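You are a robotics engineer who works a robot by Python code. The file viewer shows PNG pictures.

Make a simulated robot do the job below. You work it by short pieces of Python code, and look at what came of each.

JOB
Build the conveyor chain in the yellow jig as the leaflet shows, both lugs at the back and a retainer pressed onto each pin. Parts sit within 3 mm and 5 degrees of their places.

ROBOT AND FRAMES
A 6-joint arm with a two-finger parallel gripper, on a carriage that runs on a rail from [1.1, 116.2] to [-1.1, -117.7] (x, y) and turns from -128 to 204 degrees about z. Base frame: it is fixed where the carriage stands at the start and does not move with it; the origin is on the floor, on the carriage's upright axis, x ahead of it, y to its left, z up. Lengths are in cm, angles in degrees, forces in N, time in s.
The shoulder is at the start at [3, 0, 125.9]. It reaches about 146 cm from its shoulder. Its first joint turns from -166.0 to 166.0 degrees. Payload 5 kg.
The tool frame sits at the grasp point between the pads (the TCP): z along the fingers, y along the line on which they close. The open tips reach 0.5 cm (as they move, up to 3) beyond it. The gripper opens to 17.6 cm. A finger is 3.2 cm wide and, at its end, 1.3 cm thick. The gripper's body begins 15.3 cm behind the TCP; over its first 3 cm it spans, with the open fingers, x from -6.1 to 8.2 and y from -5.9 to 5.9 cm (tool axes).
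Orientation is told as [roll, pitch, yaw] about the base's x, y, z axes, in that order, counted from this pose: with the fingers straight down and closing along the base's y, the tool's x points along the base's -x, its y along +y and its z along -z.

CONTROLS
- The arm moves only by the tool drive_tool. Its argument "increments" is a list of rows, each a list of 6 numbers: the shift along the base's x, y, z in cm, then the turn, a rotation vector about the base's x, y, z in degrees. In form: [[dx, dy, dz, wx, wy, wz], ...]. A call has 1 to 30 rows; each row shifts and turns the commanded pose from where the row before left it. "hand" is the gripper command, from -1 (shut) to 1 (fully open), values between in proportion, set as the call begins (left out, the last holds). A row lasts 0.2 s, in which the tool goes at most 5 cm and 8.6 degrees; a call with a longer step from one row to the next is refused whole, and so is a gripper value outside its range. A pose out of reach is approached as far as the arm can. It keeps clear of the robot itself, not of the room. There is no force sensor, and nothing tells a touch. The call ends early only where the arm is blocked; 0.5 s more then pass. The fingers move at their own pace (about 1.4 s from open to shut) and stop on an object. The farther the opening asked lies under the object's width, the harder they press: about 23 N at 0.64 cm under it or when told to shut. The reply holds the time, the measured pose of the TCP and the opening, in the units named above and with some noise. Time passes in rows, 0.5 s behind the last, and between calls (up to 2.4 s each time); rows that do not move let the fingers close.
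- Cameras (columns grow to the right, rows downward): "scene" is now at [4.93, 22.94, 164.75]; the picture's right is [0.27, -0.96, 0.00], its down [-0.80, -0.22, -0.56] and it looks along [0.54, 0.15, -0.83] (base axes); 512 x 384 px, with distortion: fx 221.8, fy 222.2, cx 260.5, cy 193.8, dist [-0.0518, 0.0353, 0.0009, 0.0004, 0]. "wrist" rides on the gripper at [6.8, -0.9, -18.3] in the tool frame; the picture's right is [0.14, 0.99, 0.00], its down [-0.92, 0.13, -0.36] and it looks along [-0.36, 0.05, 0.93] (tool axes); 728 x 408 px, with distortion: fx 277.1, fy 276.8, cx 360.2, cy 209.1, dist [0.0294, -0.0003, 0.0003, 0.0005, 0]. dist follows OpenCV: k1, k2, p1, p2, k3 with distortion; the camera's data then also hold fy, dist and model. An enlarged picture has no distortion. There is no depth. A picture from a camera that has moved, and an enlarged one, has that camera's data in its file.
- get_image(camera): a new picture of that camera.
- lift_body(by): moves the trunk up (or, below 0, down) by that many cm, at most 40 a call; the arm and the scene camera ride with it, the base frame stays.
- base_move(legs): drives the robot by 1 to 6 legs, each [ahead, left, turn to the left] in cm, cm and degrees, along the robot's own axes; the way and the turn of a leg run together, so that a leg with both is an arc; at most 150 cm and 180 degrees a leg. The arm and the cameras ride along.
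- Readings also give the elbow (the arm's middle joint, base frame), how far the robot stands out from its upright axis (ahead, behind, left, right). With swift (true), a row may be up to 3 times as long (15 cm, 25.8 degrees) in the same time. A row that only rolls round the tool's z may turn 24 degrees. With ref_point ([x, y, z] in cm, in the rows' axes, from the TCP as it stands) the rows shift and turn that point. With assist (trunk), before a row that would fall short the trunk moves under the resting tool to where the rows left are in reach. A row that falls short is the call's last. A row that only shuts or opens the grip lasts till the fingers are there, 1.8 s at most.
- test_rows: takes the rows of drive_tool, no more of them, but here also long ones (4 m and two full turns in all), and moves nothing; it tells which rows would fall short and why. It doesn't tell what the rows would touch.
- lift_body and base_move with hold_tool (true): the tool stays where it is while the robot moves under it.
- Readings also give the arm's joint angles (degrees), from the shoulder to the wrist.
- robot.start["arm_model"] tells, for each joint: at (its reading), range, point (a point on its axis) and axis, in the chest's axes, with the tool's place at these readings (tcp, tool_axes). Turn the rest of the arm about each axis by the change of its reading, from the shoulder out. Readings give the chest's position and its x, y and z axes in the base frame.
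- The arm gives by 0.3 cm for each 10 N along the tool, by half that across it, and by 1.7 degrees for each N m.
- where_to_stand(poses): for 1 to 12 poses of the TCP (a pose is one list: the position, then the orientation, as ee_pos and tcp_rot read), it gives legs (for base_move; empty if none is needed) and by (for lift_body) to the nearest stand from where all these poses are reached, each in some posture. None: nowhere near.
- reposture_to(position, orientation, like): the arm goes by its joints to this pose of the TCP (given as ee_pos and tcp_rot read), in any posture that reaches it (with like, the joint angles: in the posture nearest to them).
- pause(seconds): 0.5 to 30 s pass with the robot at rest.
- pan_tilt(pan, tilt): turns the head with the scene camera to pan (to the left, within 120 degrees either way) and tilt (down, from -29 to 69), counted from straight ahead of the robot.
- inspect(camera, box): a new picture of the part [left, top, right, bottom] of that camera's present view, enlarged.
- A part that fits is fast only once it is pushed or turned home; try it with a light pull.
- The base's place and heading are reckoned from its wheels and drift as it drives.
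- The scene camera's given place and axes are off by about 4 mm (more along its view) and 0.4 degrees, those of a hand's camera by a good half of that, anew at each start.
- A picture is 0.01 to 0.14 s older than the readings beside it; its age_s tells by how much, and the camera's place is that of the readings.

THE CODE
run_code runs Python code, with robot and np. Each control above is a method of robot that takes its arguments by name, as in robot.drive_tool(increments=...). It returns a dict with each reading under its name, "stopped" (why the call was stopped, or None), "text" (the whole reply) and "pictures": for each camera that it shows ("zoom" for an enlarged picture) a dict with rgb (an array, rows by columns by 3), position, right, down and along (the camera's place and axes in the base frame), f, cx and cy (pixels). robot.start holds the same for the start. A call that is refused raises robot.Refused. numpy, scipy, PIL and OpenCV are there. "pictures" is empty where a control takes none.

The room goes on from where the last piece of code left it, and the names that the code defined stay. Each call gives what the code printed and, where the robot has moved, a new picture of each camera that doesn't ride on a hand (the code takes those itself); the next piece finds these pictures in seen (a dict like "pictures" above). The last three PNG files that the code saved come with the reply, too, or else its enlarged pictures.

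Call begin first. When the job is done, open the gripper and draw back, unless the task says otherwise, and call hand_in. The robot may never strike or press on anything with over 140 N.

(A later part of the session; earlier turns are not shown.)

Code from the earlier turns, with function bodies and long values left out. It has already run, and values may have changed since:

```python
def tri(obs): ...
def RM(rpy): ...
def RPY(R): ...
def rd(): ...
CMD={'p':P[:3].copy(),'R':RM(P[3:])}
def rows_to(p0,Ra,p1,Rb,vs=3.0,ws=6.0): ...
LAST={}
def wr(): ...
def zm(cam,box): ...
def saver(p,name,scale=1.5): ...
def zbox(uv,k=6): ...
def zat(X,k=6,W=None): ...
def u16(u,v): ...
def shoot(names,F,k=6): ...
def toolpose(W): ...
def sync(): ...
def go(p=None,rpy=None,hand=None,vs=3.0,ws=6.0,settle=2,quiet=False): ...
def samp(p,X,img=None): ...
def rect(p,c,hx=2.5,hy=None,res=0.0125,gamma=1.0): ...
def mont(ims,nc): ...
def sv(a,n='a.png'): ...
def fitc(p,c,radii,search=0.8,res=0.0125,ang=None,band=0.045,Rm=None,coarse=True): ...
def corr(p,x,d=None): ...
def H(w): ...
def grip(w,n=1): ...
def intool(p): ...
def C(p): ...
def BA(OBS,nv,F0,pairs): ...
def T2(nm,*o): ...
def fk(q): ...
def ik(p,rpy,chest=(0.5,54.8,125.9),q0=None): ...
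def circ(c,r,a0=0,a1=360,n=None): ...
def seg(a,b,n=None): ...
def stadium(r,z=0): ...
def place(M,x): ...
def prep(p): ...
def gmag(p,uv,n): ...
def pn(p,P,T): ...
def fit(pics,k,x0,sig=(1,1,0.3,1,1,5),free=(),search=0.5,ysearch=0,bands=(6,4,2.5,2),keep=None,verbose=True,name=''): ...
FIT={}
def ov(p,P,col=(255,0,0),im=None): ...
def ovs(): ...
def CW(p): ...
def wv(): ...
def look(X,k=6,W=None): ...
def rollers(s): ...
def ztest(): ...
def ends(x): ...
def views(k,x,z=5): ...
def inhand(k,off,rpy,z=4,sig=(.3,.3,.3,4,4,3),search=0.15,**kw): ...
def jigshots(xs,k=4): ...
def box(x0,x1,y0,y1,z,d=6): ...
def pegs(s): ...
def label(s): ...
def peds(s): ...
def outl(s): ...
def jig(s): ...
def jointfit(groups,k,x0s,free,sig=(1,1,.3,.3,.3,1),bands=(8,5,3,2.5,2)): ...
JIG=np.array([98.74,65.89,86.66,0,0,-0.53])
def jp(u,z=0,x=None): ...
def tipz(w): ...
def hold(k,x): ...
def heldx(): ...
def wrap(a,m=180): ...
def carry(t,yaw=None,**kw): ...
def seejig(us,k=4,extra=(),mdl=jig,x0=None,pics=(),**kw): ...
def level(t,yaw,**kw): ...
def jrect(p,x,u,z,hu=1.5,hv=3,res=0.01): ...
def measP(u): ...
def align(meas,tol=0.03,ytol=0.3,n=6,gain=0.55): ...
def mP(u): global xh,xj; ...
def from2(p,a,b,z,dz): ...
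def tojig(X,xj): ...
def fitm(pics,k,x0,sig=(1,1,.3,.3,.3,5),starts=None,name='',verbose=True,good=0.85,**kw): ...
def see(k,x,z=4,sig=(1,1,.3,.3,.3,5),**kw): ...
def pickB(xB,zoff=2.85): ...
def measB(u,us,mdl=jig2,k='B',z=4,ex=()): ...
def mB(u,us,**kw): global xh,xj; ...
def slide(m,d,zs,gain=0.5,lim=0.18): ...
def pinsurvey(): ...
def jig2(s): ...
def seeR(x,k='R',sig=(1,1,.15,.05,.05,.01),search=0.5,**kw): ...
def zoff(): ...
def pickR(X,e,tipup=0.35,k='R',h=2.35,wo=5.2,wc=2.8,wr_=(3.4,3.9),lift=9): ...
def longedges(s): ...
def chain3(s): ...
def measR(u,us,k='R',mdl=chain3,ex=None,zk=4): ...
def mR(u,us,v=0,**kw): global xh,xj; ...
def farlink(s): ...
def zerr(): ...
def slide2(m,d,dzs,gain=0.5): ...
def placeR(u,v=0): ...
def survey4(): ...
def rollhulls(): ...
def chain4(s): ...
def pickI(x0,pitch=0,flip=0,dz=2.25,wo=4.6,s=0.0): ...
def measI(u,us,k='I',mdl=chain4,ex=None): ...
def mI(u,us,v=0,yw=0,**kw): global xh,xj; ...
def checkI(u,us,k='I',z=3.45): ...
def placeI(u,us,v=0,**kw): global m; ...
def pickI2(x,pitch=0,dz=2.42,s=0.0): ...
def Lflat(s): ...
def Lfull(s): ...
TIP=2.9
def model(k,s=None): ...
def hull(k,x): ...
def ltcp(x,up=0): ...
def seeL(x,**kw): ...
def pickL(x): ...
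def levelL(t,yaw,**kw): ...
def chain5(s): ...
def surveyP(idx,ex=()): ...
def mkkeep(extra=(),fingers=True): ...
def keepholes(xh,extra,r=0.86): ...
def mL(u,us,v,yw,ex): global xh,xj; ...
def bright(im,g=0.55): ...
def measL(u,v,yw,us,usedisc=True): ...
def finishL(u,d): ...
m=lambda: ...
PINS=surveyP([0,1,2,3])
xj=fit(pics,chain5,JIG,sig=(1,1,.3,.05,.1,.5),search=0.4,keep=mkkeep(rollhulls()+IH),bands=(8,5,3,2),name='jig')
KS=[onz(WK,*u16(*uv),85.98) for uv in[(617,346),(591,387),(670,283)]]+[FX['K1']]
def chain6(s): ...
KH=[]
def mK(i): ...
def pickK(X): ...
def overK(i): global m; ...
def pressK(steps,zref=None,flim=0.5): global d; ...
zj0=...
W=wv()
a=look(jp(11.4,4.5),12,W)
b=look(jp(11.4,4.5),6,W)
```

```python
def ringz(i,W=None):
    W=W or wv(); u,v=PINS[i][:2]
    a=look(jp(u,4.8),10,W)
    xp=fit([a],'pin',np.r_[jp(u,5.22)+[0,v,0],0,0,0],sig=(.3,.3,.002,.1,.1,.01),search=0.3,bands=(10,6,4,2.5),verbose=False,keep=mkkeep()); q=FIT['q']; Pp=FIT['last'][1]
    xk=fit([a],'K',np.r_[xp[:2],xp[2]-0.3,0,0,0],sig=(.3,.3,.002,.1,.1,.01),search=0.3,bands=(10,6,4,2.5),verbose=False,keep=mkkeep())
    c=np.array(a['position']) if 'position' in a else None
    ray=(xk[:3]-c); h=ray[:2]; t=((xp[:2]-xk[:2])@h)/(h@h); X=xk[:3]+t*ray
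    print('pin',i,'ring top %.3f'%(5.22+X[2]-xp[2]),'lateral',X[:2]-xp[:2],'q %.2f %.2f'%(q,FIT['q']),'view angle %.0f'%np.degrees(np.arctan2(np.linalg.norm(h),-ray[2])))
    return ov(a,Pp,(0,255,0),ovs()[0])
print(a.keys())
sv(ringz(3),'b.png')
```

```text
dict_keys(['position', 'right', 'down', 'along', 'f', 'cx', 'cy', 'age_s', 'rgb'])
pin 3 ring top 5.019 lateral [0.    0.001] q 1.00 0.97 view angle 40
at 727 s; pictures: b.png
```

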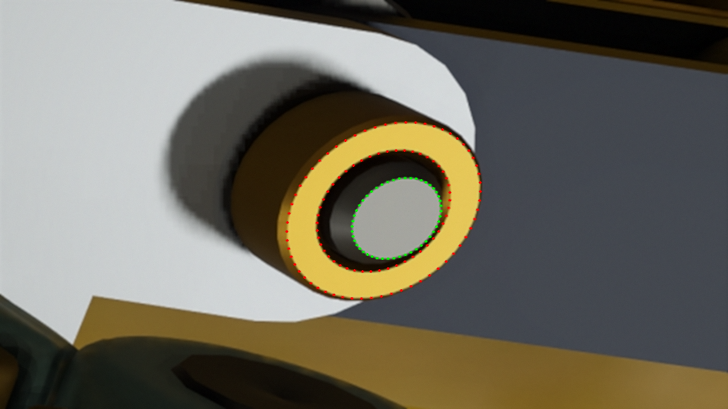

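```python
print(LAST['r']['text'])
for p,e in [([104,74,103],[0,-45,-90.5]),([104,72,97],[0,-45,-90.5]),([104,74,97],[0,-60,-90.5]),([104,75,95],[0,-70,-90.5]),([100,75,95],[0,-70,-90.5])]:
    for ch in (111,121,131):
        try: print(p,e,ch,ik(p,e,ch))
        except Exception as ex: print(ex)
    Rm=RM(np.array(e,float)); print('  cam',np.array(p)+Rm@np.array([6.8,-0.9,-18.3]),'look',Rm@np.array([-0.36,0.05,0.93]))
```

```text
time_s: 727.3
ee_pos: [90.03, 65.99, 99.11]
tcp_rot: [0.0, 0.0, -89.9]
grip_width: 17.61
joint angles: [-7.9, 41.8, 0.0, 84.4, 0.1, 53.8, 97.4]
elbow: [49.96, 60.55, 156.19]
joints allow a turn about the tool's z of: [70.0, -270.0]
trunk travel left (down, up): [-7.6, 27.4]
robot x, y, heading: [0.65, 54.89, -0.8]
stands out: [101.5, 24.7, 84.5, 195.5]
chest position: [0.47, 54.65, 110.96]
chest axes: [[1.0, -0.0086, 0.0], [0.0086, 1.0, 0.0], [0.0, 0.0, 1.0]]
head pan, tilt: [-15.0, 42.0]
[104, 74, 103] [0, -45, -90.5] 111 (array([-53.9, -19.3, 204.1, 141.3, -41.1,   4.3]), 0.0)
[104, 74, 103] [0, -45, -90.5] 121 (array([-49.8, -40.9, 216.1, 143.1, -48.8,  -4.1]), 0.0)
[104, 74, 103] [0, -45, -90.5] 131 (array([-48.3, -53.1, 233.2, -41.2,  45. , 180.1]), 0.0)
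  cam [103.255  91.756 111.132] look [ 0.042 -0.913 -0.403]
[104, 72, 97] [0, -45, -90.5] 111 (array([-57.6, -41.2, 200.1, -24.6,  63.7, 167.8]), 0.0)
[104, 72, 97] [0, -45, -90.5] 121 (array([-52.1, -51.3, 217.5, 149. , -56.5, -10. ]), 0.0)
[104, 72, 97] [0, -45, -90.5] 131 (array([-49.9, -60.2, 236.2, -37.1,  48.2, 176.5]), 0.0)
  cam [103.255  89.756 105.132] look [ 0.042 -0.913 -0.403]
[104, 74, 97] [0, -60, -90.5] 111 (array([-36.8, -79.4, 189.4, -47.1, 104.1, 127.7]), 3.39)
[104, 74, 97] [0, -60, -90.5] 121 (array([-42.6, -69.4, 211.6, -39.3,  88.1, 153.4]), 0.0)
[104, 74, 97] [0, -60, -90.5] 131 (array([-43.4, -70.4, 232.5, -40.7,  73. , 166.7]), 0.0)
  cam [103.268  93.255 100.261] look [ 0.041 -0.986 -0.153]
[104, 75, 95] [0, -70, -90.5] 111 (array([ -19.1, -115.8,  189.4,  -75.5,  107.6,   80.1]), 4.3)
[104, 75, 95] [0, -70, -90.5] 121 (array([-36.7, -84. , 212.7, -50.3, 103.2, 140.3]), 0.0)
[104, 75, 95] [0, -70, -90.5] 131 (array([-39.7, -79.9, 234.1, -45.9,  87.5, 160.6]), 0.0)
  cam [103.27   94.529  94.869] look [ 0.041 -0.997  0.02 ]
[100, 75, 95] [0, -70, -90.5] 111 (array([ -17. , -111.1,  189.4,  -73. ,  107.7,   84.5]), 1.83)
[100, 75, 95] [0, -70, -90.5] 121 (array([-31.8, -78.5, 216.5, -52.9,  94.7, 145.4]), 0.0)
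[100, 75, 95] [0, -70, -90.5] 131 (array([-36.2, -78.1, 237.4, -49.4,  83. , 163.4]), 0.0)
  cam [99.27  94.529 94.869] look [ 0.041 -0.997  0.02 ]
at 727 s; pictures: none, as the robot has not moved
```

```python
for p,e in [([104,74,103],[0,-45,-90.5]),([104,72,97],[0,-45,-90.5]),([104,74,97],[0,-60,-90.5]),([100,74,97],[0,-60,-90.5]),([100,75,95],[0,-70,-90.5])]:
    for ch in (111,121,131):
        print(p,e,ch,ik(p,e,(0.47,54.65,ch)))
print([ (j['range']) for j in robot.start['arm_model']['joints']] if 'joints' in robot.start['arm_model'] else robot.start['arm_model'])
```

```text
[104, 74, 103] [0, -45, -90.5] 111 (array([-23.1,  69.3,  30.2, -41.1,  99.4, 113.6]), 0.0)
[104, 74, 103] [0, -45, -90.5] 121 (array([-23.1,  72.4,  35.1, -40.5,  93.3, 118.9]), 0.0)
[104, 74, 103] [0, -45, -90.5] 131 (array([-23.1,  77.5,  35.4, -40.4,  89.2, 122.4]), 0.0)
[104, 72, 97] [0, -45, -90.5] 111 (array([-22.1,  69.3,  37.4, -40.8,  93.3, 117.6]), 0.0)
[104, 72, 97] [0, -45, -90.5] 121 (array([-22.1,  73.8,  39.1, -40.8,  88.5, 121.7]), 0.0)
[104, 72, 97] [0, -45, -90.5] 131 (array([-22.1,  80. ,  37. , -40.9,  85.5, 124.4]), 0.0)
[104, 74, 97] [0, -60, -90.5] 111 (array([-25.6,  79.5,  21.8, -54. , 106. , 113.6]), 0.0)
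[104, 74, 97] [0, -60, -90.5] 121 (array([-25.6,  85.6,  19.5, -53.2, 103.7, 116.8]), 0.0)
[104, 74, 97] [0, -60, -90.5] 131 (array([-25.6,  94.8,   9.4, -53.4, 103.6, 116.1]), 0.46)
[100, 74, 97] [0, -60, -90.5] 111 (array([-26.5,  71.3,  41.4, -51.6,  99.8, 123.4]), 0.0)
[100, 74, 97] [0, -60, -90.5] 121 (array([-26.5,  76.9,  40.5, -51. ,  96.8, 127.2]), 0.0)
[100, 74, 97] [0, -60, -90.5] 131 (array([-26.5,  84.1,  35.7, -50.8,  95.3, 129.1]), 0.0)
[100, 75, 95] [0, -70, -90.5] 111 (array([-28.1,  78. ,  34.3, -59.4, 106.6, 122. ]), 0.0)
[100, 75, 95] [0, -70, -90.5] 121 (array([-28.1,  85.2,  29.6, -58.8, 105.4, 124.2]), 0.0)
[100, 75, 95] [0, -70, -90.5] 131 (array([-28.1,  98.7,   9.5, -60.6, 108.7, 118.2]), 0.05)
{'at': [8.47, 22.5, 0.0, 112.48, 0.0, 45.02, -8.46], 'range': [[-164.0, 164.0], [-84.0, 118.0], [0.0, 0.0], [2.0, 147.0], [-164.0, 164.0], [-115.0, 115.0], [-172.0, 172.0]], 'point': [[3.0, 0.0, -17.8], [3.0, 0.0, 0.0], [10.38, -1.1, 18.0], [31.7, -4.27, 58.29], [45.38, -6.31, 50.84], [67.76, -9.64, 28.22], [67.76, -9.64, 21.22]], 'axis': [[0.0, 0.0, -1.0], [0.1472, 0.9891, 0.0], [0.0, 0.0, 0.0], [0.1472, 0.9891, 0.0], [0.6996, -0.1041, -0.7069], [0.1472, 0.9891, -0.0001], [0.0, -0.0001, -1.0]], 'slides': [False, False, False, False, False, False, False], 'tcp': [67.76, -9.64, -5.08], 'tool_axes': [[-1.0, 0.0, 0.0], [0.0, 1.0, -0.0001], [0.0, -0.0001, -1.0]]}
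at 727 s; pictures: none, as the robot has not moved
```

```python
go([96,68,104],vs=2.5,settle=0,quiet=True)
go([100,74,104],[0,-45,-90.5],vs=2.5,ws=5,settle=1)
go([100,74,97.5],[0,-60,-90.5],vs=1.5,ws=4,settle=4)
W=wv()
a=look(jp(11.4,4.5),14,W); b=look(jp(3.8,4.5),14,W); c=look(jp(7.6,3),4,W)
sv(mont([bright(a['rgb']),bright(b['rgb']),bright(c['rgb']),wr()['rgb']],2),'b.png')
```

```text
t 731.4 cmd [100.  74. 104.] err [ 0.09  0.05 -0.04] rot [0.4, -45.1, -90.8] grip 17.61 j5 94.0
t 733.3 cmd [100.   74.   97.5] err [0.15 0.12 0.02] rot [-0.3, -60.1, -90.2] grip 17.61 j5 100.1
at 733 s; pictures: scene, b.png
```

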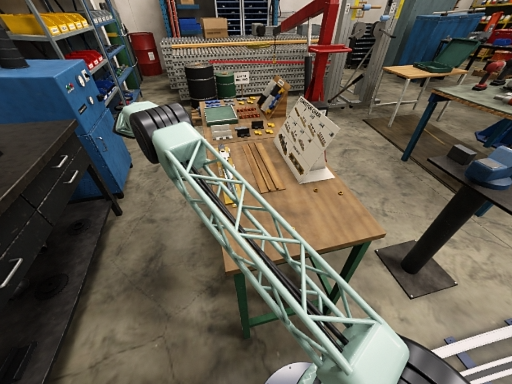

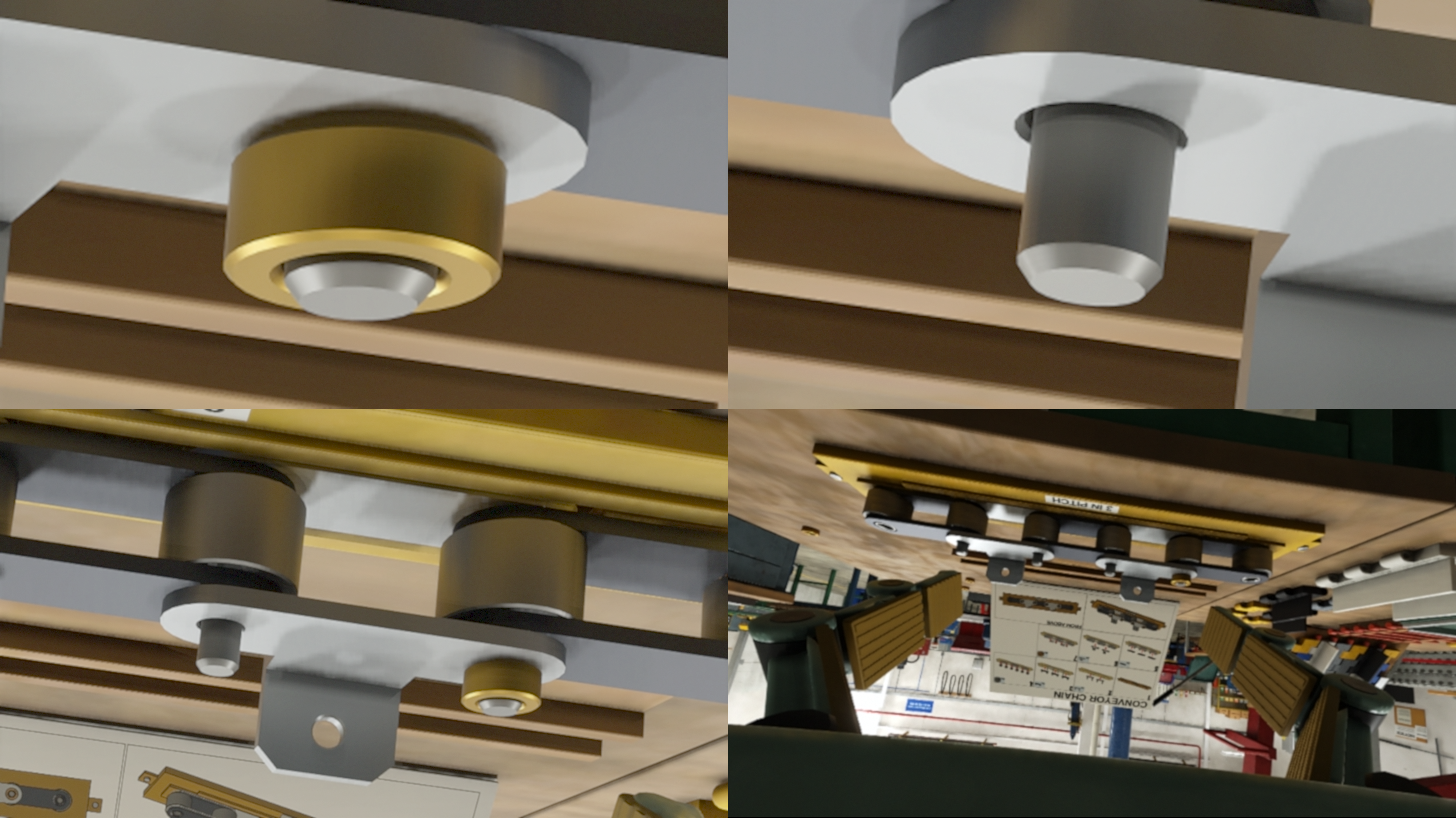

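```python
a=zm('wrist',[355,185,445,235]); b=zm('wrist',[265,175,355,225])
sv(mont([bright(a['rgb'])[::-1,::-1].copy(),bright(b['rgb'])[::-1,::-1].copy()],1),'b.png')
```

```text
at 733 s; pictures: b.png
```

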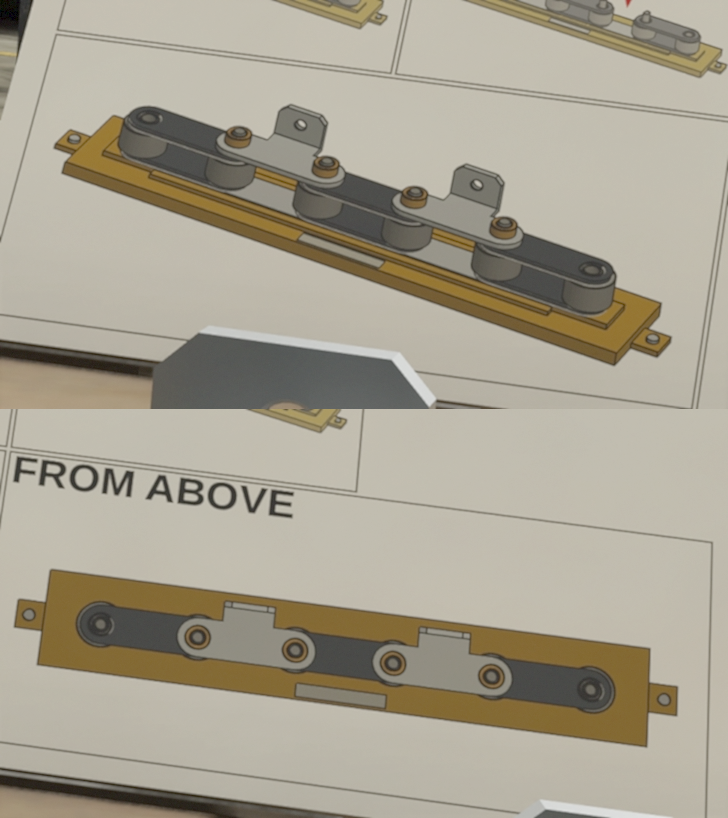

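```python
go([100,74,104],[0,-45,-90.5],vs=1.5,ws=4,settle=0,quiet=True)
go([104,67,103],[0,0,-90],hand=H(1.3),vs=2.5,ws=5,settle=0,quiet=True)
go([110.01,65.6,96.0],vs=1.5,settle=4)
def jigfit(u,ex=()):
    global xj
    us=[u-7,u+7]+([0] if abs(u)>9 else [])
    W=wv(); pics=[look(jp(u,5),6,W)]+[look(jp(a,2),4,W) for a in us]
    xj=fit(pics,chain6,JIG,sig=(1,1,.3,.05,.1,.5),search=0.4,keep=mkkeep(list(KH)+list(ex)),verbose=False,bands=(8,5,3,2))
    sv(mont([bright(o) for o in ovs()],2)); return xj
print(jigfit(11.4),FIT['q'], jp(11.4,5,xj))
```

```text
t 739.8 cmd [110.01  65.6   96.  ] err [0.12 0.19 0.09] rot [0.1, 0.0, -90.2] grip 1.22 j5 76.9
[98.627 65.672 86.716 -0.046 -0.164 -0.607] 0.7531876138433515 [110.012  65.555  91.748]
at 740 s; pictures: scene, a.png
```

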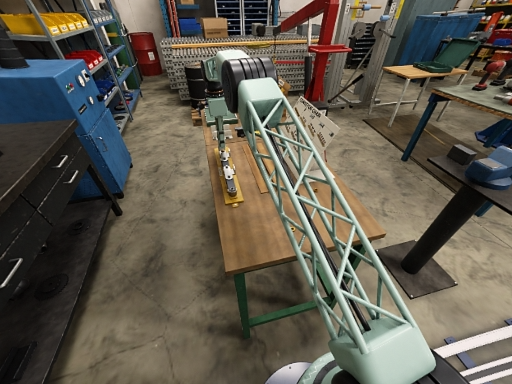

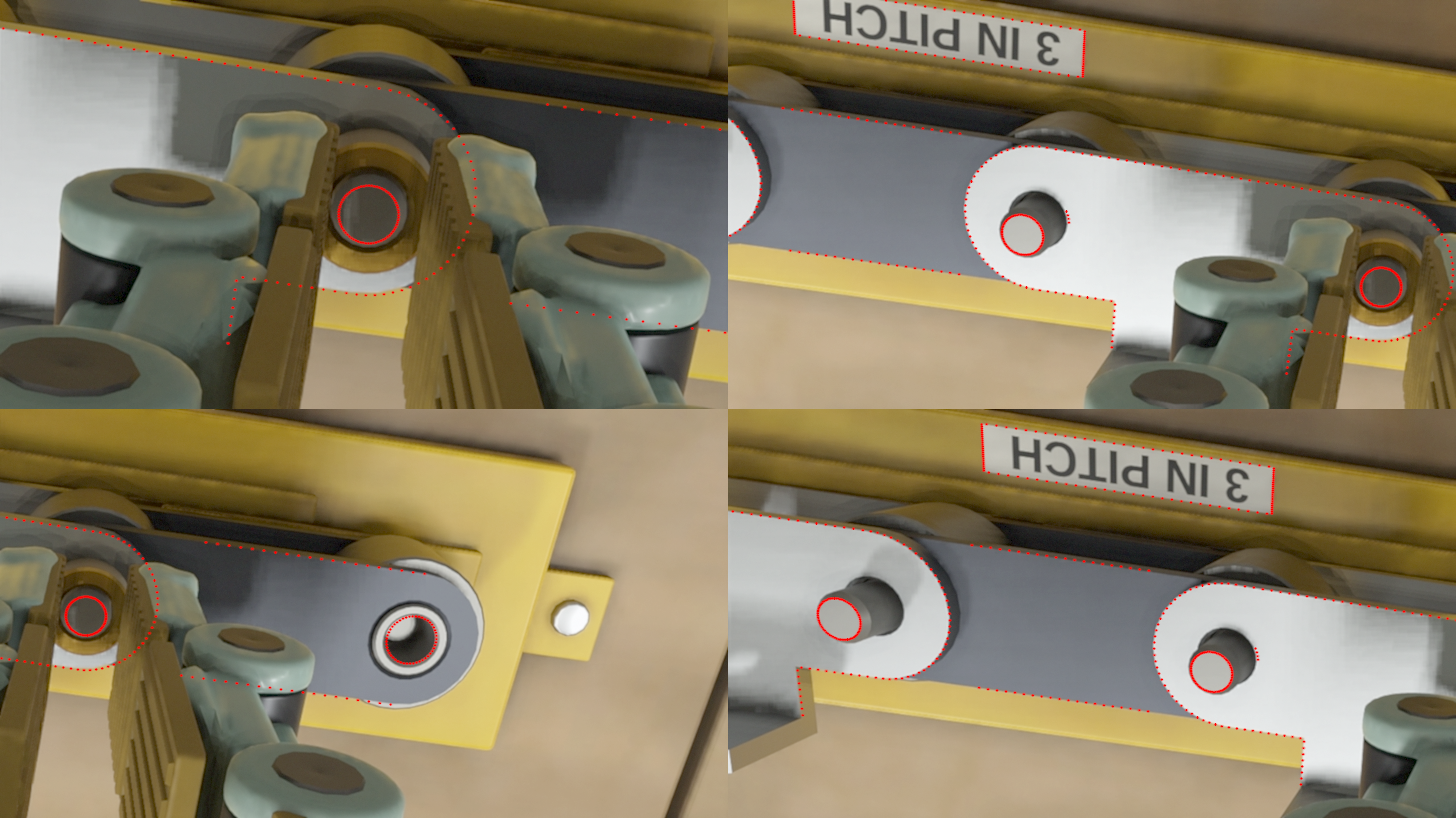

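```python
def toppress(u,zs,flim=1.35):
    z0=None
    for z in zs:
        go([CMD['p'][0],CMD['p'][1],z],vs=0.3,settle=3,quiet=True); x=jigfit(u); zt=jp(u,0,x)[2]
        if z0 is None: z0=zt
        print('cmd %.2f  tip height %.2f give %.2f (~%.0f N) q %.2f ee %s grip %.2f'%(z,z-TIP-zt,z0-zt,(z0-zt)/0.03,FIT['q'],LAST['r']['ee_pos'],LAST['r']['grip_width']))
        if z0-zt>flim: break
toppress(11.4,[95.1,94.7,94.4,94.1,93.8,93.5,93.2])
```

```text
cmd 95.10  tip height 5.40 give 0.00 (~0 N) q 0.74 ee [110.08, 65.75, 95.11] grip 1.22
cmd 94.70  tip height 5.06 give 0.06 (~2 N) q 0.75 ee [110.11, 65.68, 94.75] grip 1.22
cmd 94.40  tip height 4.71 give 0.01 (~0 N) q 0.77 ee [110.1, 65.73, 94.45] grip 1.22
cmd 94.10  tip height 4.70 give 0.30 (~10 N) q 0.78 ee [110.08, 65.71, 94.44] grip 1.22
cmd 93.80  tip height 4.69 give 0.59 (~20 N) q 0.79 ee [110.08, 65.7, 94.43] grip 1.22
cmd 93.50  tip height 4.65 give 0.86 (~29 N) q 0.79 ee [110.08, 65.7, 94.42] grip 1.22
cmd 93.20  tip height 4.28 give 0.79 (~26 N) q 0.40 ee [110.07, 65.69, 94.41] grip 1.22
at 747 s; pictures: scene, a.png
```

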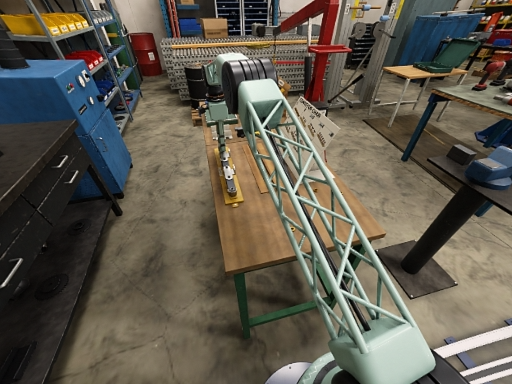

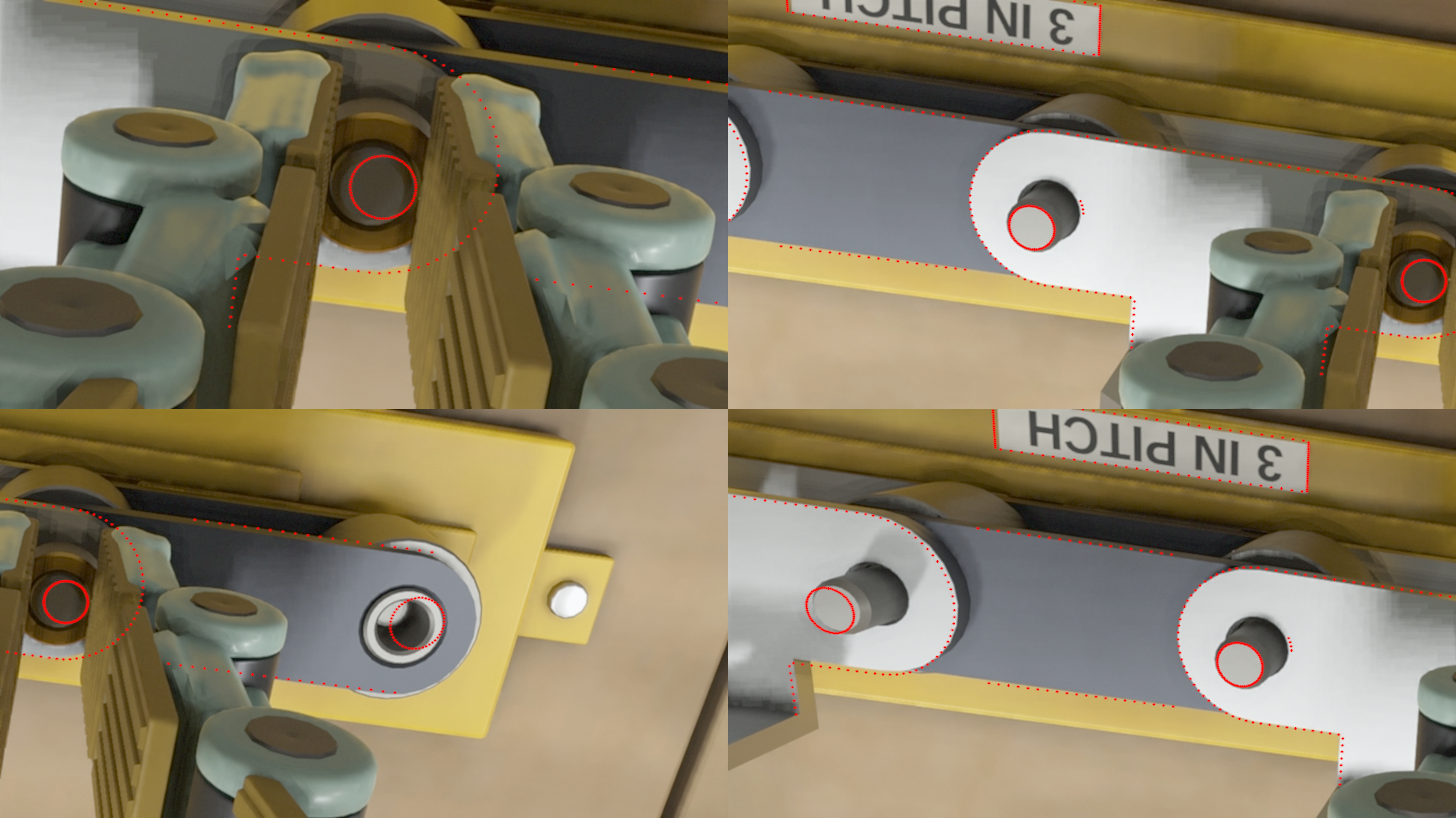

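```python
go([110.01,65.6,96],vs=0.6,settle=1,quiet=True)
go([110.01,65.6,101],vs=2,settle=0,quiet=True)
go([90,65.8,99.5],hand=1,vs=2.5,settle=3)
sv(ringz(3),'b.png')
```

```text
t 751.8 cmd [90.  65.8 99.5] err [0.1  0.24 0.  ] rot [0.0, -0.3, -90.1] grip 17.62 j5 54.4
pin 3 ring top 5.018 lateral [0.    0.001] q 1.00 0.99 view angle 40
at 752 s; pictures: scene, b.png
```

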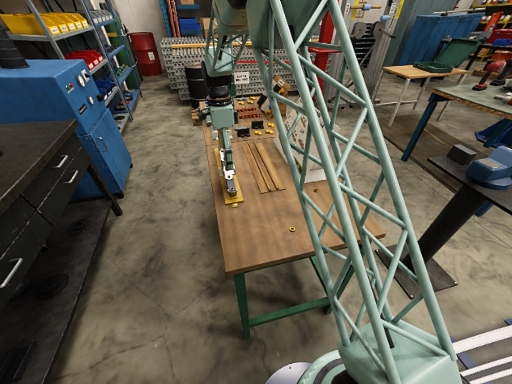

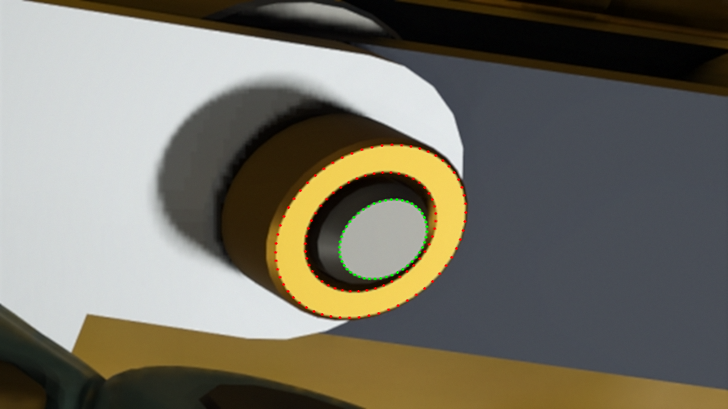

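```python
print(KS, len(KH))
go([70,45,101],[0,0,-90],hand=H(3.3),vs=3,settle=0,quiet=True)
pickK(np.array(KS[1][:2])+[0,-0.3])
```

```text
[array([70.522, 23.19 , 85.98 ]), array([68.962, 19.12 , 85.98 ]), array([73.709, 29.03 , 85.98 ]), array([55.419, 47.465, 85.979])] 0
K [69.104 18.568 85.857  0.001 -0.    -0.   ] q 0.87
t 759.4 cmd [69.104 18.568 88.09 ] err [ 0.056  0.152 -0.13 ] rot [0.0, -0.1, -90.0] grip 3.31 j5 33.5
K [69.05  18.564 86.045  0.001  0.001 -0.   ] q 0.95
grip 2.01
K [69.149 18.565 87.544  0.012  0.003 -0.   ] q 0.64
in hand [-0.003  0.045  2.046]
at 763 s; pictures: scene, b.png
```

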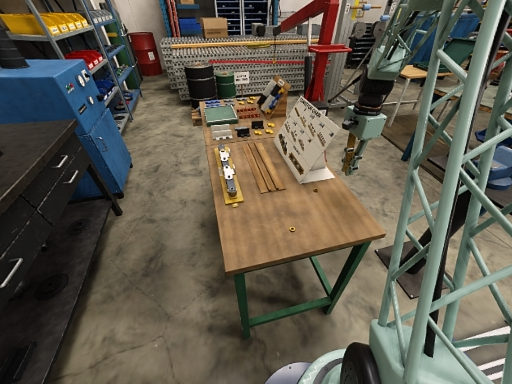

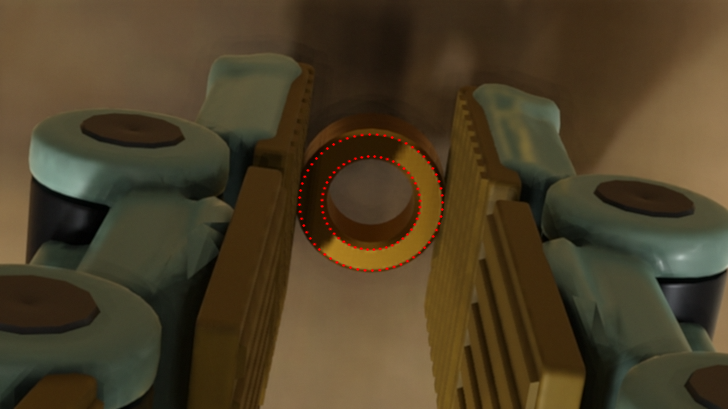

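```python
def addKH(i):
    u,v=PINS[i][:2]; KH.extend(hull('K',np.r_[jp(u,5.02)+[0,v,0],0,0,0]))
d,_=overK(2)
go(CMD['p']+[0.7*d[0],0.7*d[1],d[2]+6.35],settle=3)
d,_=align(m,tol=0.05,n=8,gain=0.7)
```

```text
t 772.3 cmd [102.298  65.785  95.606] err [-0.108  0.165  0.054] rot [0.0, -0.3, -90.0] grip 2.01 j5 63.8
  delta [ 0.159 -0.114 -6.843] slip [ 0.004 -0.012] q 0.58 0.84 jig [98.713 65.697 86.711  0.04  -0.091 -0.62 ]
t 773.2 cmd [102.41   65.753  95.113] err [ 0.04   0.067 -0.073] rot [0.0, -0.2, -90.0] grip 2.01 j5 63.6
  delta [-0.027 -0.053 -6.338] slip [ 0.002 -0.011] q 0.59 0.82 jig [98.637 65.722 86.724  0.042 -0.084 -0.553]
at 773 s; pictures: scene, a.png
```

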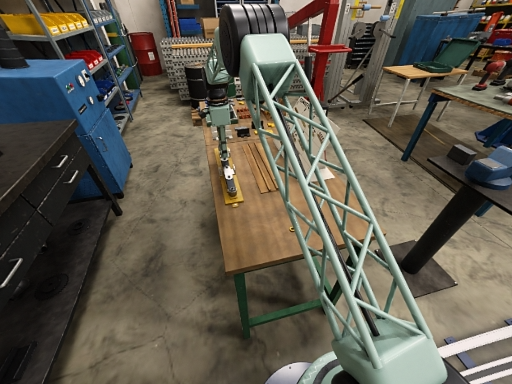

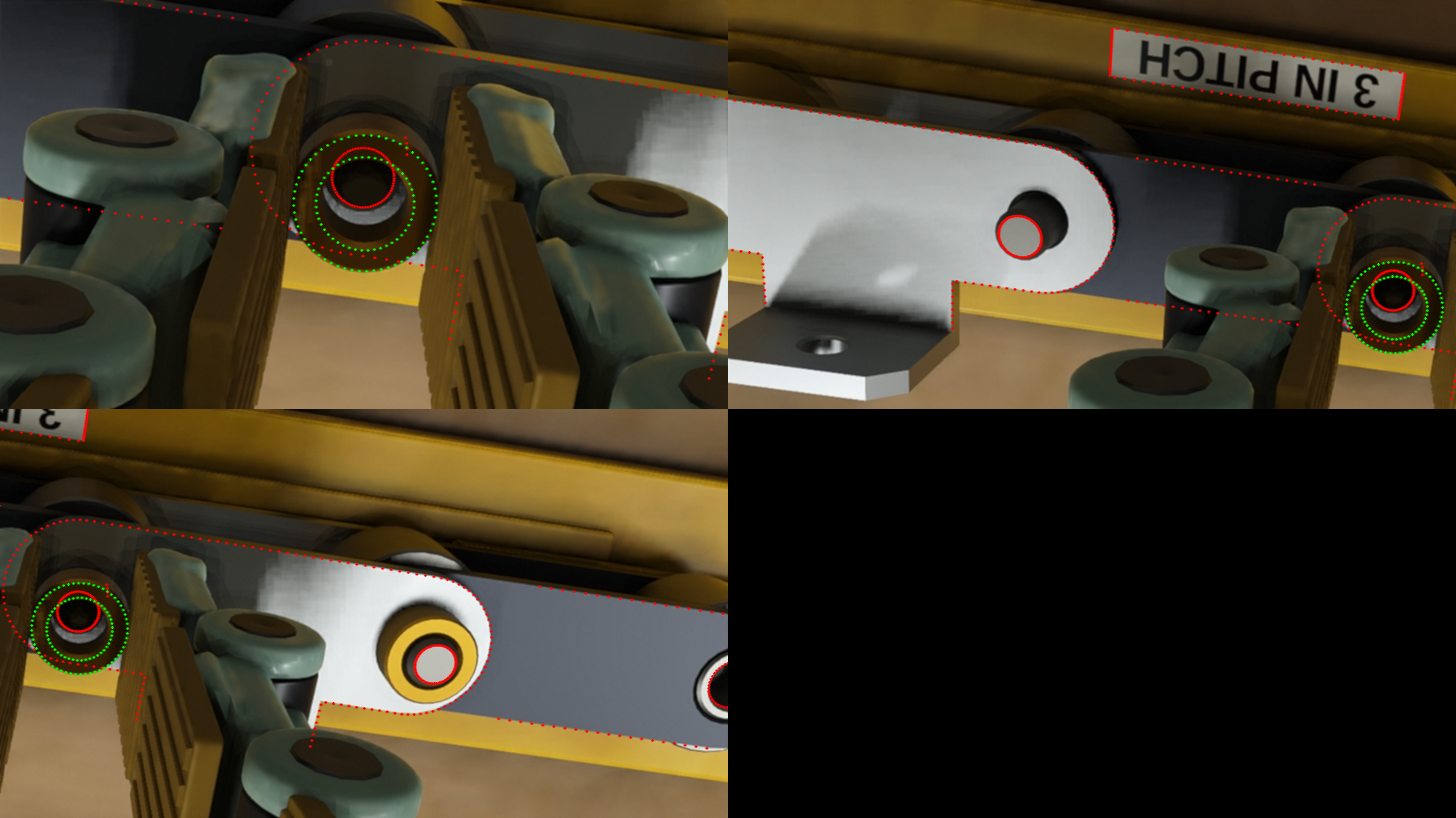

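```python
zj0=pressK([0.4,0.25,0.25,0.25,0.2,0.2],flim=0.3)
```

```text
delta [-0.03  -0.054 -6.009] slip [ 0.    -0.014] q 0.60 0.82 jig [98.632 65.716 86.654  0.021 -0.067 -0.533]
    ring top (if no slip) 6.01  give 0.07  (~2 N) ee [102.45, 65.74, 94.76] grip 2.01
  delta [-0.039 -0.047 -5.733] slip [ 0.004 -0.014] q 0.60 0.78 jig [98.626 65.727 86.677  0.017 -0.115 -0.585]
    ring top (if no slip) 5.73  give 0.05  (~2 N) ee [102.44, 65.89, 94.45] grip 2.01
  delta [-0.054 -0.05  -5.511] slip [-0.001 -0.014] q 0.62 0.80 jig [98.607 65.722 86.654 -0.005 -0.042 -0.545]
    ring top (if no slip) 5.51  give 0.07  (~2 N) ee [102.49, 65.9, 94.34] grip 2.01
  delta [-0.046 -0.042 -5.27 ] slip [-0.003 -0.009] q 0.61 0.80 jig [98.613 65.736 86.641  0.034 -0.083 -0.573]
    ring top (if no slip) 5.27  give 0.08  (~3 N) ee [102.48, 65.8, 94.01] grip 2.01
  delta [-0.045 -0.04  -5.043] slip [-0.006  0.   ] q 0.74 0.79 jig [98.61  65.744 86.67   0.047 -0.073 -0.524]
    ring top (if no slip) 5.04  give 0.05  (~2 N) ee [102.49, 65.88, 93.82] grip 2.01
  delta [ 0.013 -0.041 -4.972] slip [-0.014 -0.   ] q 0.72 0.79 jig [98.66  65.742 86.538  0.045 -0.114 -0.512]
    ring top (if no slip) 4.97  give 0.19  (~6 N) ee [102.39, 65.79, 93.71] grip 2.01
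at 780 s; pictures: scene, a.png
```

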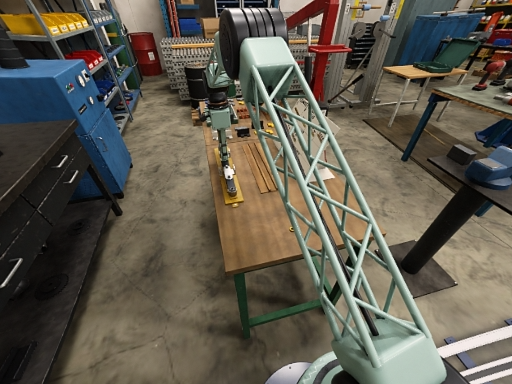

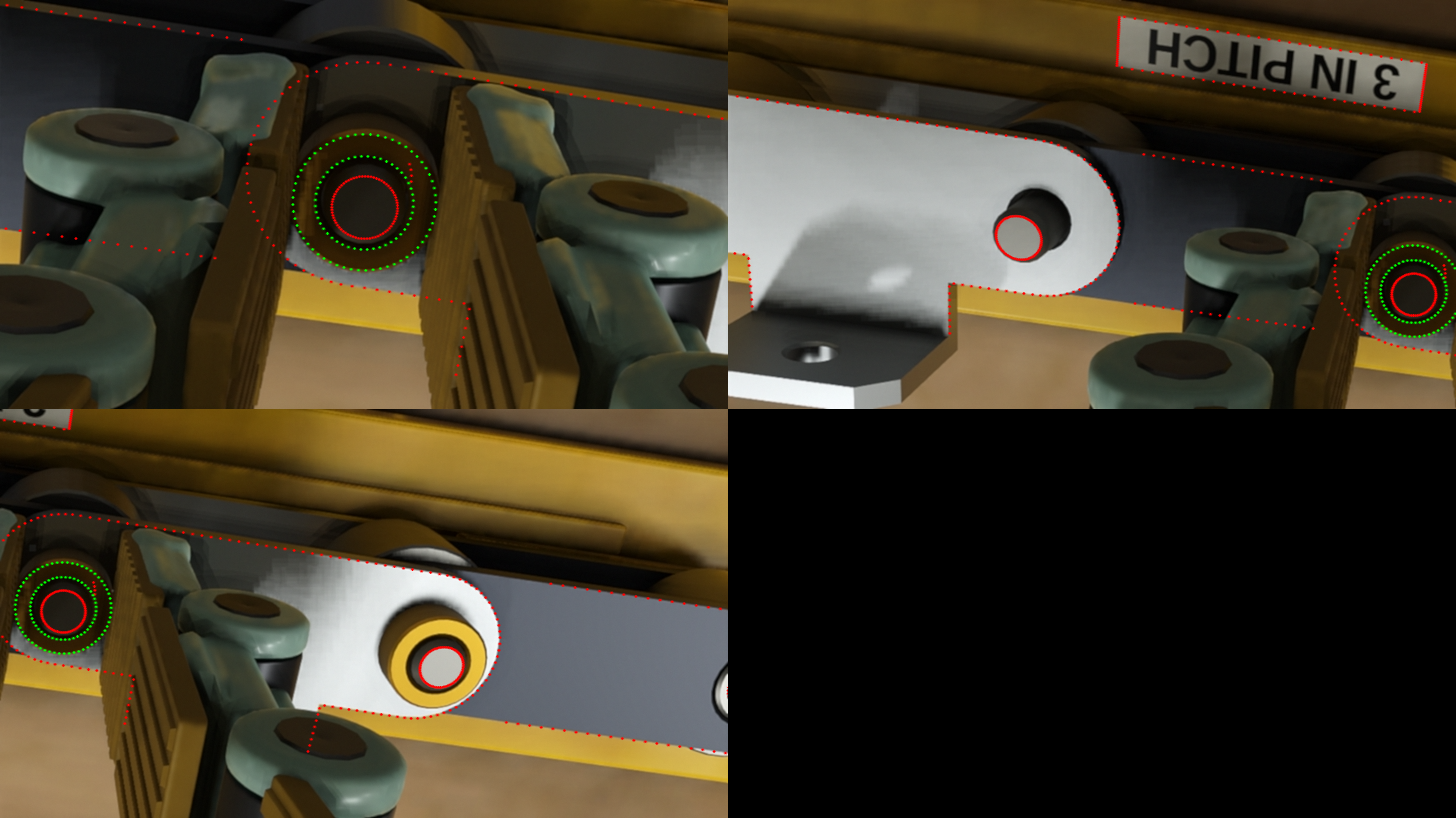

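```python
def pullK(steps):
    for dz in steps:
        go(CMD['p']+[0,0,dz],vs=0.2,settle=3,quiet=True); d,_=m()
        give=zj0-xj[2]; print('    PULL ring top (if no slip) %.2f  give %.2f  (~%.0f N) ee %s grip %.2f'%(-d[2],give,give/0.03,LAST['r']['ee_pos'],LAST['r']['grip_width']))
pressK([0.2,0.2,0.1],zref=zj0,flim=0.6)
g=zj0-xj[2]
pullK([g,0.15,0.12])
```

```text
delta [ 0.01  -0.037 -4.968] slip [-0.02  -0.002] q 0.69 0.78 jig [98.652 65.744 86.343  0.047 -0.096 -0.508]
    ring top (if no slip) 4.97  give 0.38  (~13 N) ee [102.4, 65.79, 93.71] grip 2.01
  delta [ 0.005 -0.041 -4.956] slip [-0.008 -0.004] q 0.69 0.78 jig [98.658 65.737 86.157  0.022 -0.07  -0.509]
    ring top (if no slip) 4.96  give 0.57  (~19 N) ee [102.39, 65.8, 93.7] grip 2.01
  delta [ 0.012 -0.037 -4.95 ] slip [-0.001 -0.009] q 0.71 0.79 jig [98.672 65.733 86.058  0.029 -0.145 -0.46 ]
    ring top (if no slip) 4.95  give 0.67  (~22 N) ee [102.39, 65.8, 93.69] grip 2.01
  delta [ 0.005 -0.033 -4.945] slip [-0.009 -0.009] q 0.69 0.78 jig [98.658 65.748 86.734  0.031 -0.065 -0.615]
    PULL ring top (if no slip) 4.95  give -0.01  (~-0 N) ee [102.4, 65.79, 93.7] grip 2.01
  delta [ 0.002 -0.034 -4.944] slip [-0.018 -0.012] q 0.69 0.78 jig [98.645 65.741 86.887 -0.    -0.045 -0.57 ]
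    PULL ring top (if no slip) 4.94  give -0.16  (~-5 N) ee [102.42, 65.79, 93.7] grip 2.01
  delta [-0.041 -0.    -5.362] slip [ 0.001 -0.013] q 0.60 0.77 jig [98.621 65.774 86.589  0.061 -0.04  -0.569]
    PULL ring top (if no slip) 5.36  give 0.13  (~4 N) ee [102.53, 65.79, 94.28] grip 2.01
at 787 s; pictures: scene, a.png
```

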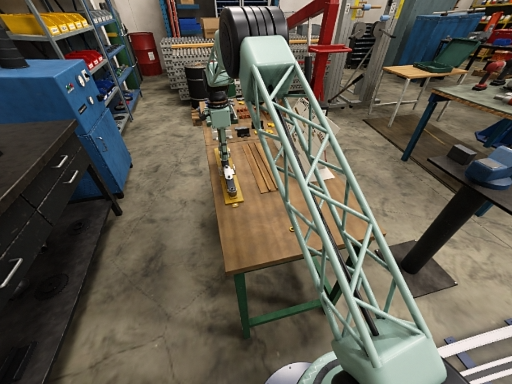

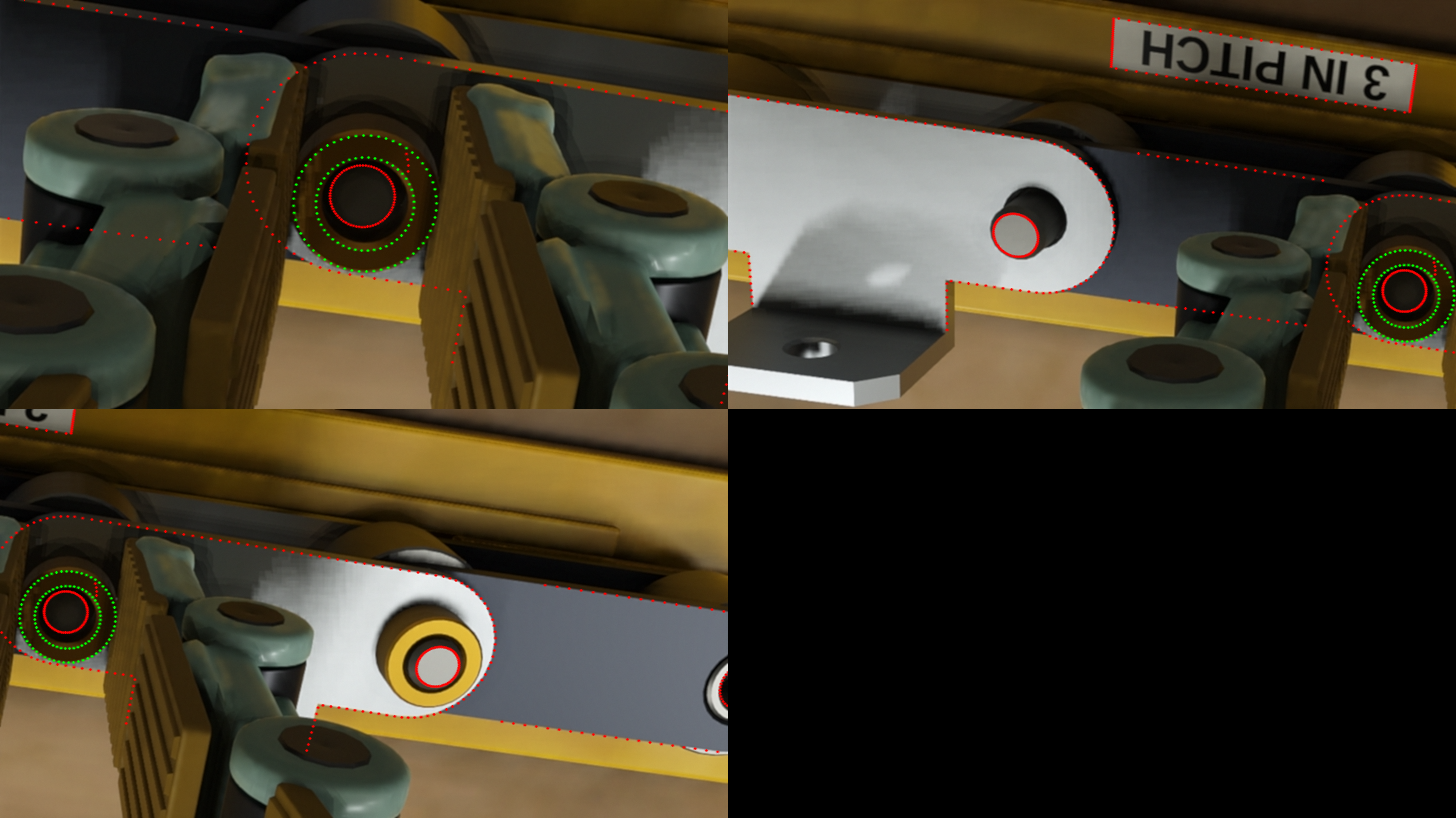

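```python
zj0=86.66
pressK([0.15,0.1,0.1,0.1,0.1,0.2,0.2,0.15],zref=zj0,flim=0.62)
```

```text
delta [-0.026 -0.005 -5.266] slip [ 0.006 -0.015] q 0.61 0.79 jig [98.641 65.764 86.53   0.051 -0.113 -0.53 ]
    ring top (if no slip) 5.27  give 0.13  (~4 N) ee [102.44, 65.85, 93.95] grip 2.01
  delta [-0.036 -0.013 -5.164] slip [-0.004 -0.016] q 0.66 0.78 jig [98.622 65.758 86.538  0.019 -0.026 -0.56 ]
    ring top (if no slip) 5.16  give 0.12  (~4 N) ee [102.4, 65.81, 94.02] grip 2.01
  delta [-0.034 -0.014 -5.06 ] slip [-0.003 -0.01 ] q 0.68 0.78 jig [98.625 65.764 86.542  0.027 -0.024 -0.589]
    ring top (if no slip) 5.06  give 0.12  (~4 N) ee [102.42, 65.85, 93.9] grip 2.01
  delta [-0.026 -0.014 -4.957] slip [-0.011 -0.013] q 0.67 0.77 jig [98.625 65.754 86.548  0.009  0.011 -0.485]
    ring top (if no slip) 4.96  give 0.11  (~4 N) ee [102.4, 65.84, 93.74] grip 2.01
  delta [-0.002 -0.031 -4.942] slip [-0.012 -0.011] q 0.67 0.78 jig [98.647 65.738 86.463  0.015  0.007 -0.478]
    ring top (if no slip) 4.94  give 0.20  (~7 N) ee [102.38, 65.86, 93.73] grip 2.01
  delta [-0.009 -0.023 -4.932] slip [-0.018 -0.006] q 0.71 0.76 jig [98.635 65.765 86.276  0.051  0.069 -0.67 ]
    ring top (if no slip) 4.93  give 0.38  (~13 N) ee [102.39, 65.85, 93.73] grip 2.01
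  delta [-0.014 -0.014 -4.905] slip [-0.018 -0.012] q 0.69 0.75 jig [98.63  65.767 86.105  0.051  0.103 -0.677]
    ring top (if no slip) 4.91  give 0.55  (~18 N) ee [102.4, 65.85, 93.71] grip 2.01
  delta [-0.014  0.008 -4.83 ] slip [ 0.001 -0.034] q 0.71 0.76 jig [98.649 65.758 86.027  0.049  0.039 -0.53 ]
    ring top (if no slip) 4.83  give 0.63  (~21 N) ee [102.46, 65.9, 93.59] grip 2.01
at 794 s; pictures: scene, a.png
```

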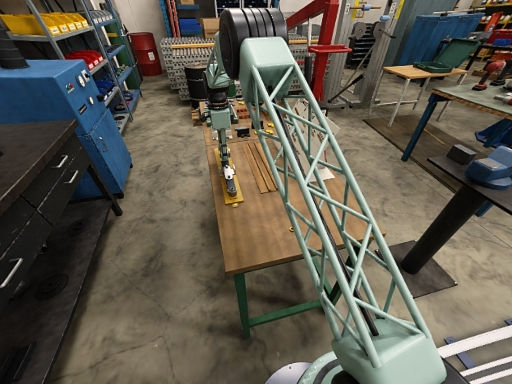

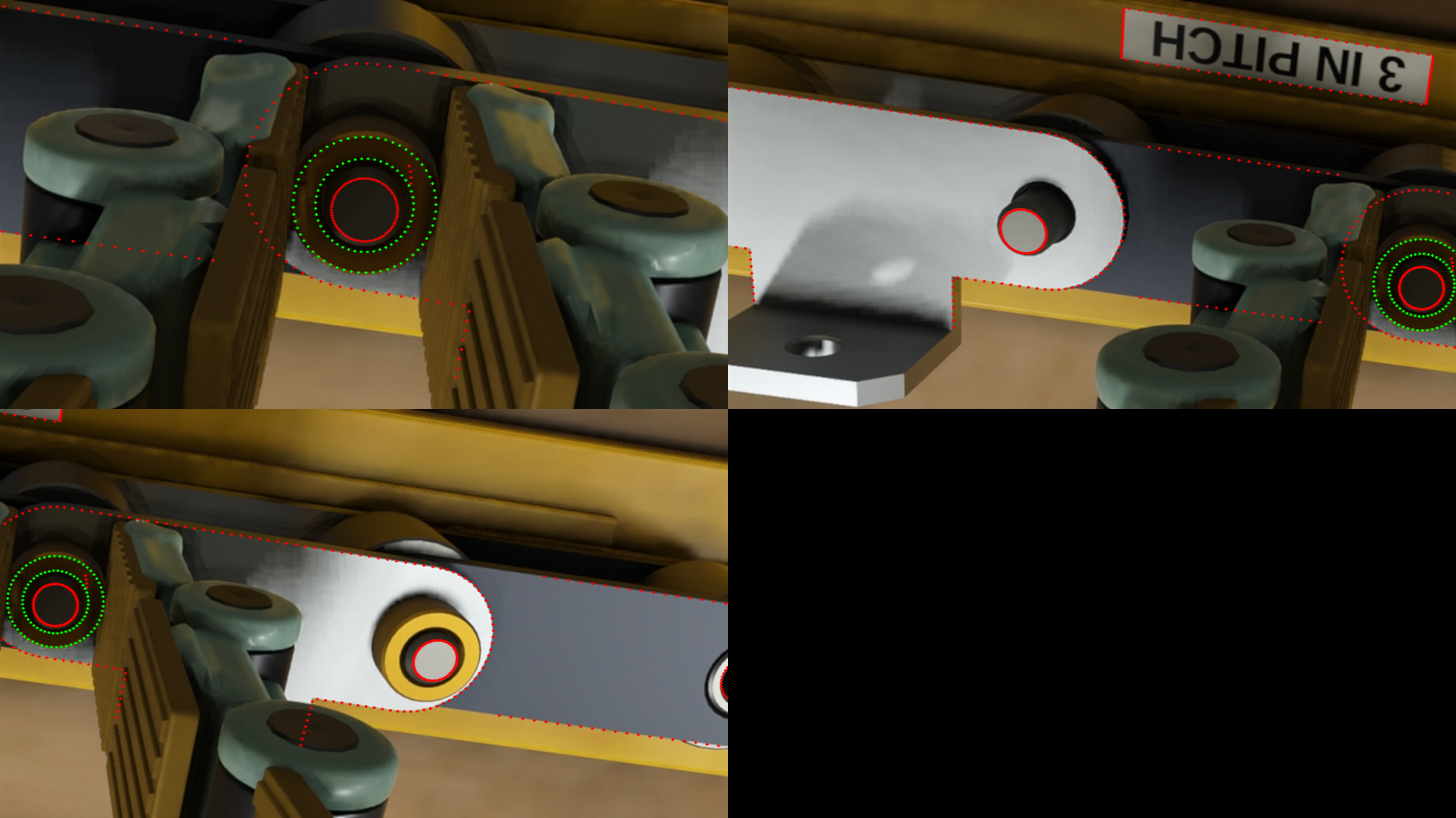

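```python
zj0=86.55
pullK([0.5,0.14])
go(CMD['p']+[0,0,-0.22],vs=0.2,settle=3,quiet=True)
print(grip(3.2,3))
go(CMD['p']+[0,0,1.5],vs=0.75,settle=1,quiet=True)
go(CMD['p']+[0,0,5.5],vs=2,settle=0,quiet=True)
go([83,65.8,100],hand=1,vs=2.5,settle=3)
W=wv(); sv(mont([ringz(2,W),ringz(3,W)],2),'b.png')
```

```text
delta [-0.011  0.011 -4.822] slip [-0.002 -0.036] q 0.69 0.76 jig [98.648 65.76  86.534  0.062  0.036 -0.536]
    PULL ring top (if no slip) 4.82  give 0.02  (~1 N) ee [102.46, 65.91, 93.59] grip 2.01
  delta [-0.01   0.012 -4.823] slip [-0.006 -0.037] q 0.63 0.75 jig [98.646 65.76  86.673  0.061  0.031 -0.533]
    PULL ring top (if no slip) 4.82  give -0.12  (~-4 N) ee [102.46, 65.91, 93.59] grip 2.01
3.19
t 802.6 cmd [ 83.   65.8 100. ] err [0.06 0.02 0.07] rot [-0.1, 0.0, -90.0] grip 17.6 j5 48.8
pin 2 ring top 5.024 lateral [0.    0.001] q 1.00 0.86 view angle 38
pin 3 ring top 5.023 lateral [-0. -0.] q 0.98 0.91 view angle 47
at 803 s; pictures: scene, a.png, b.png
```

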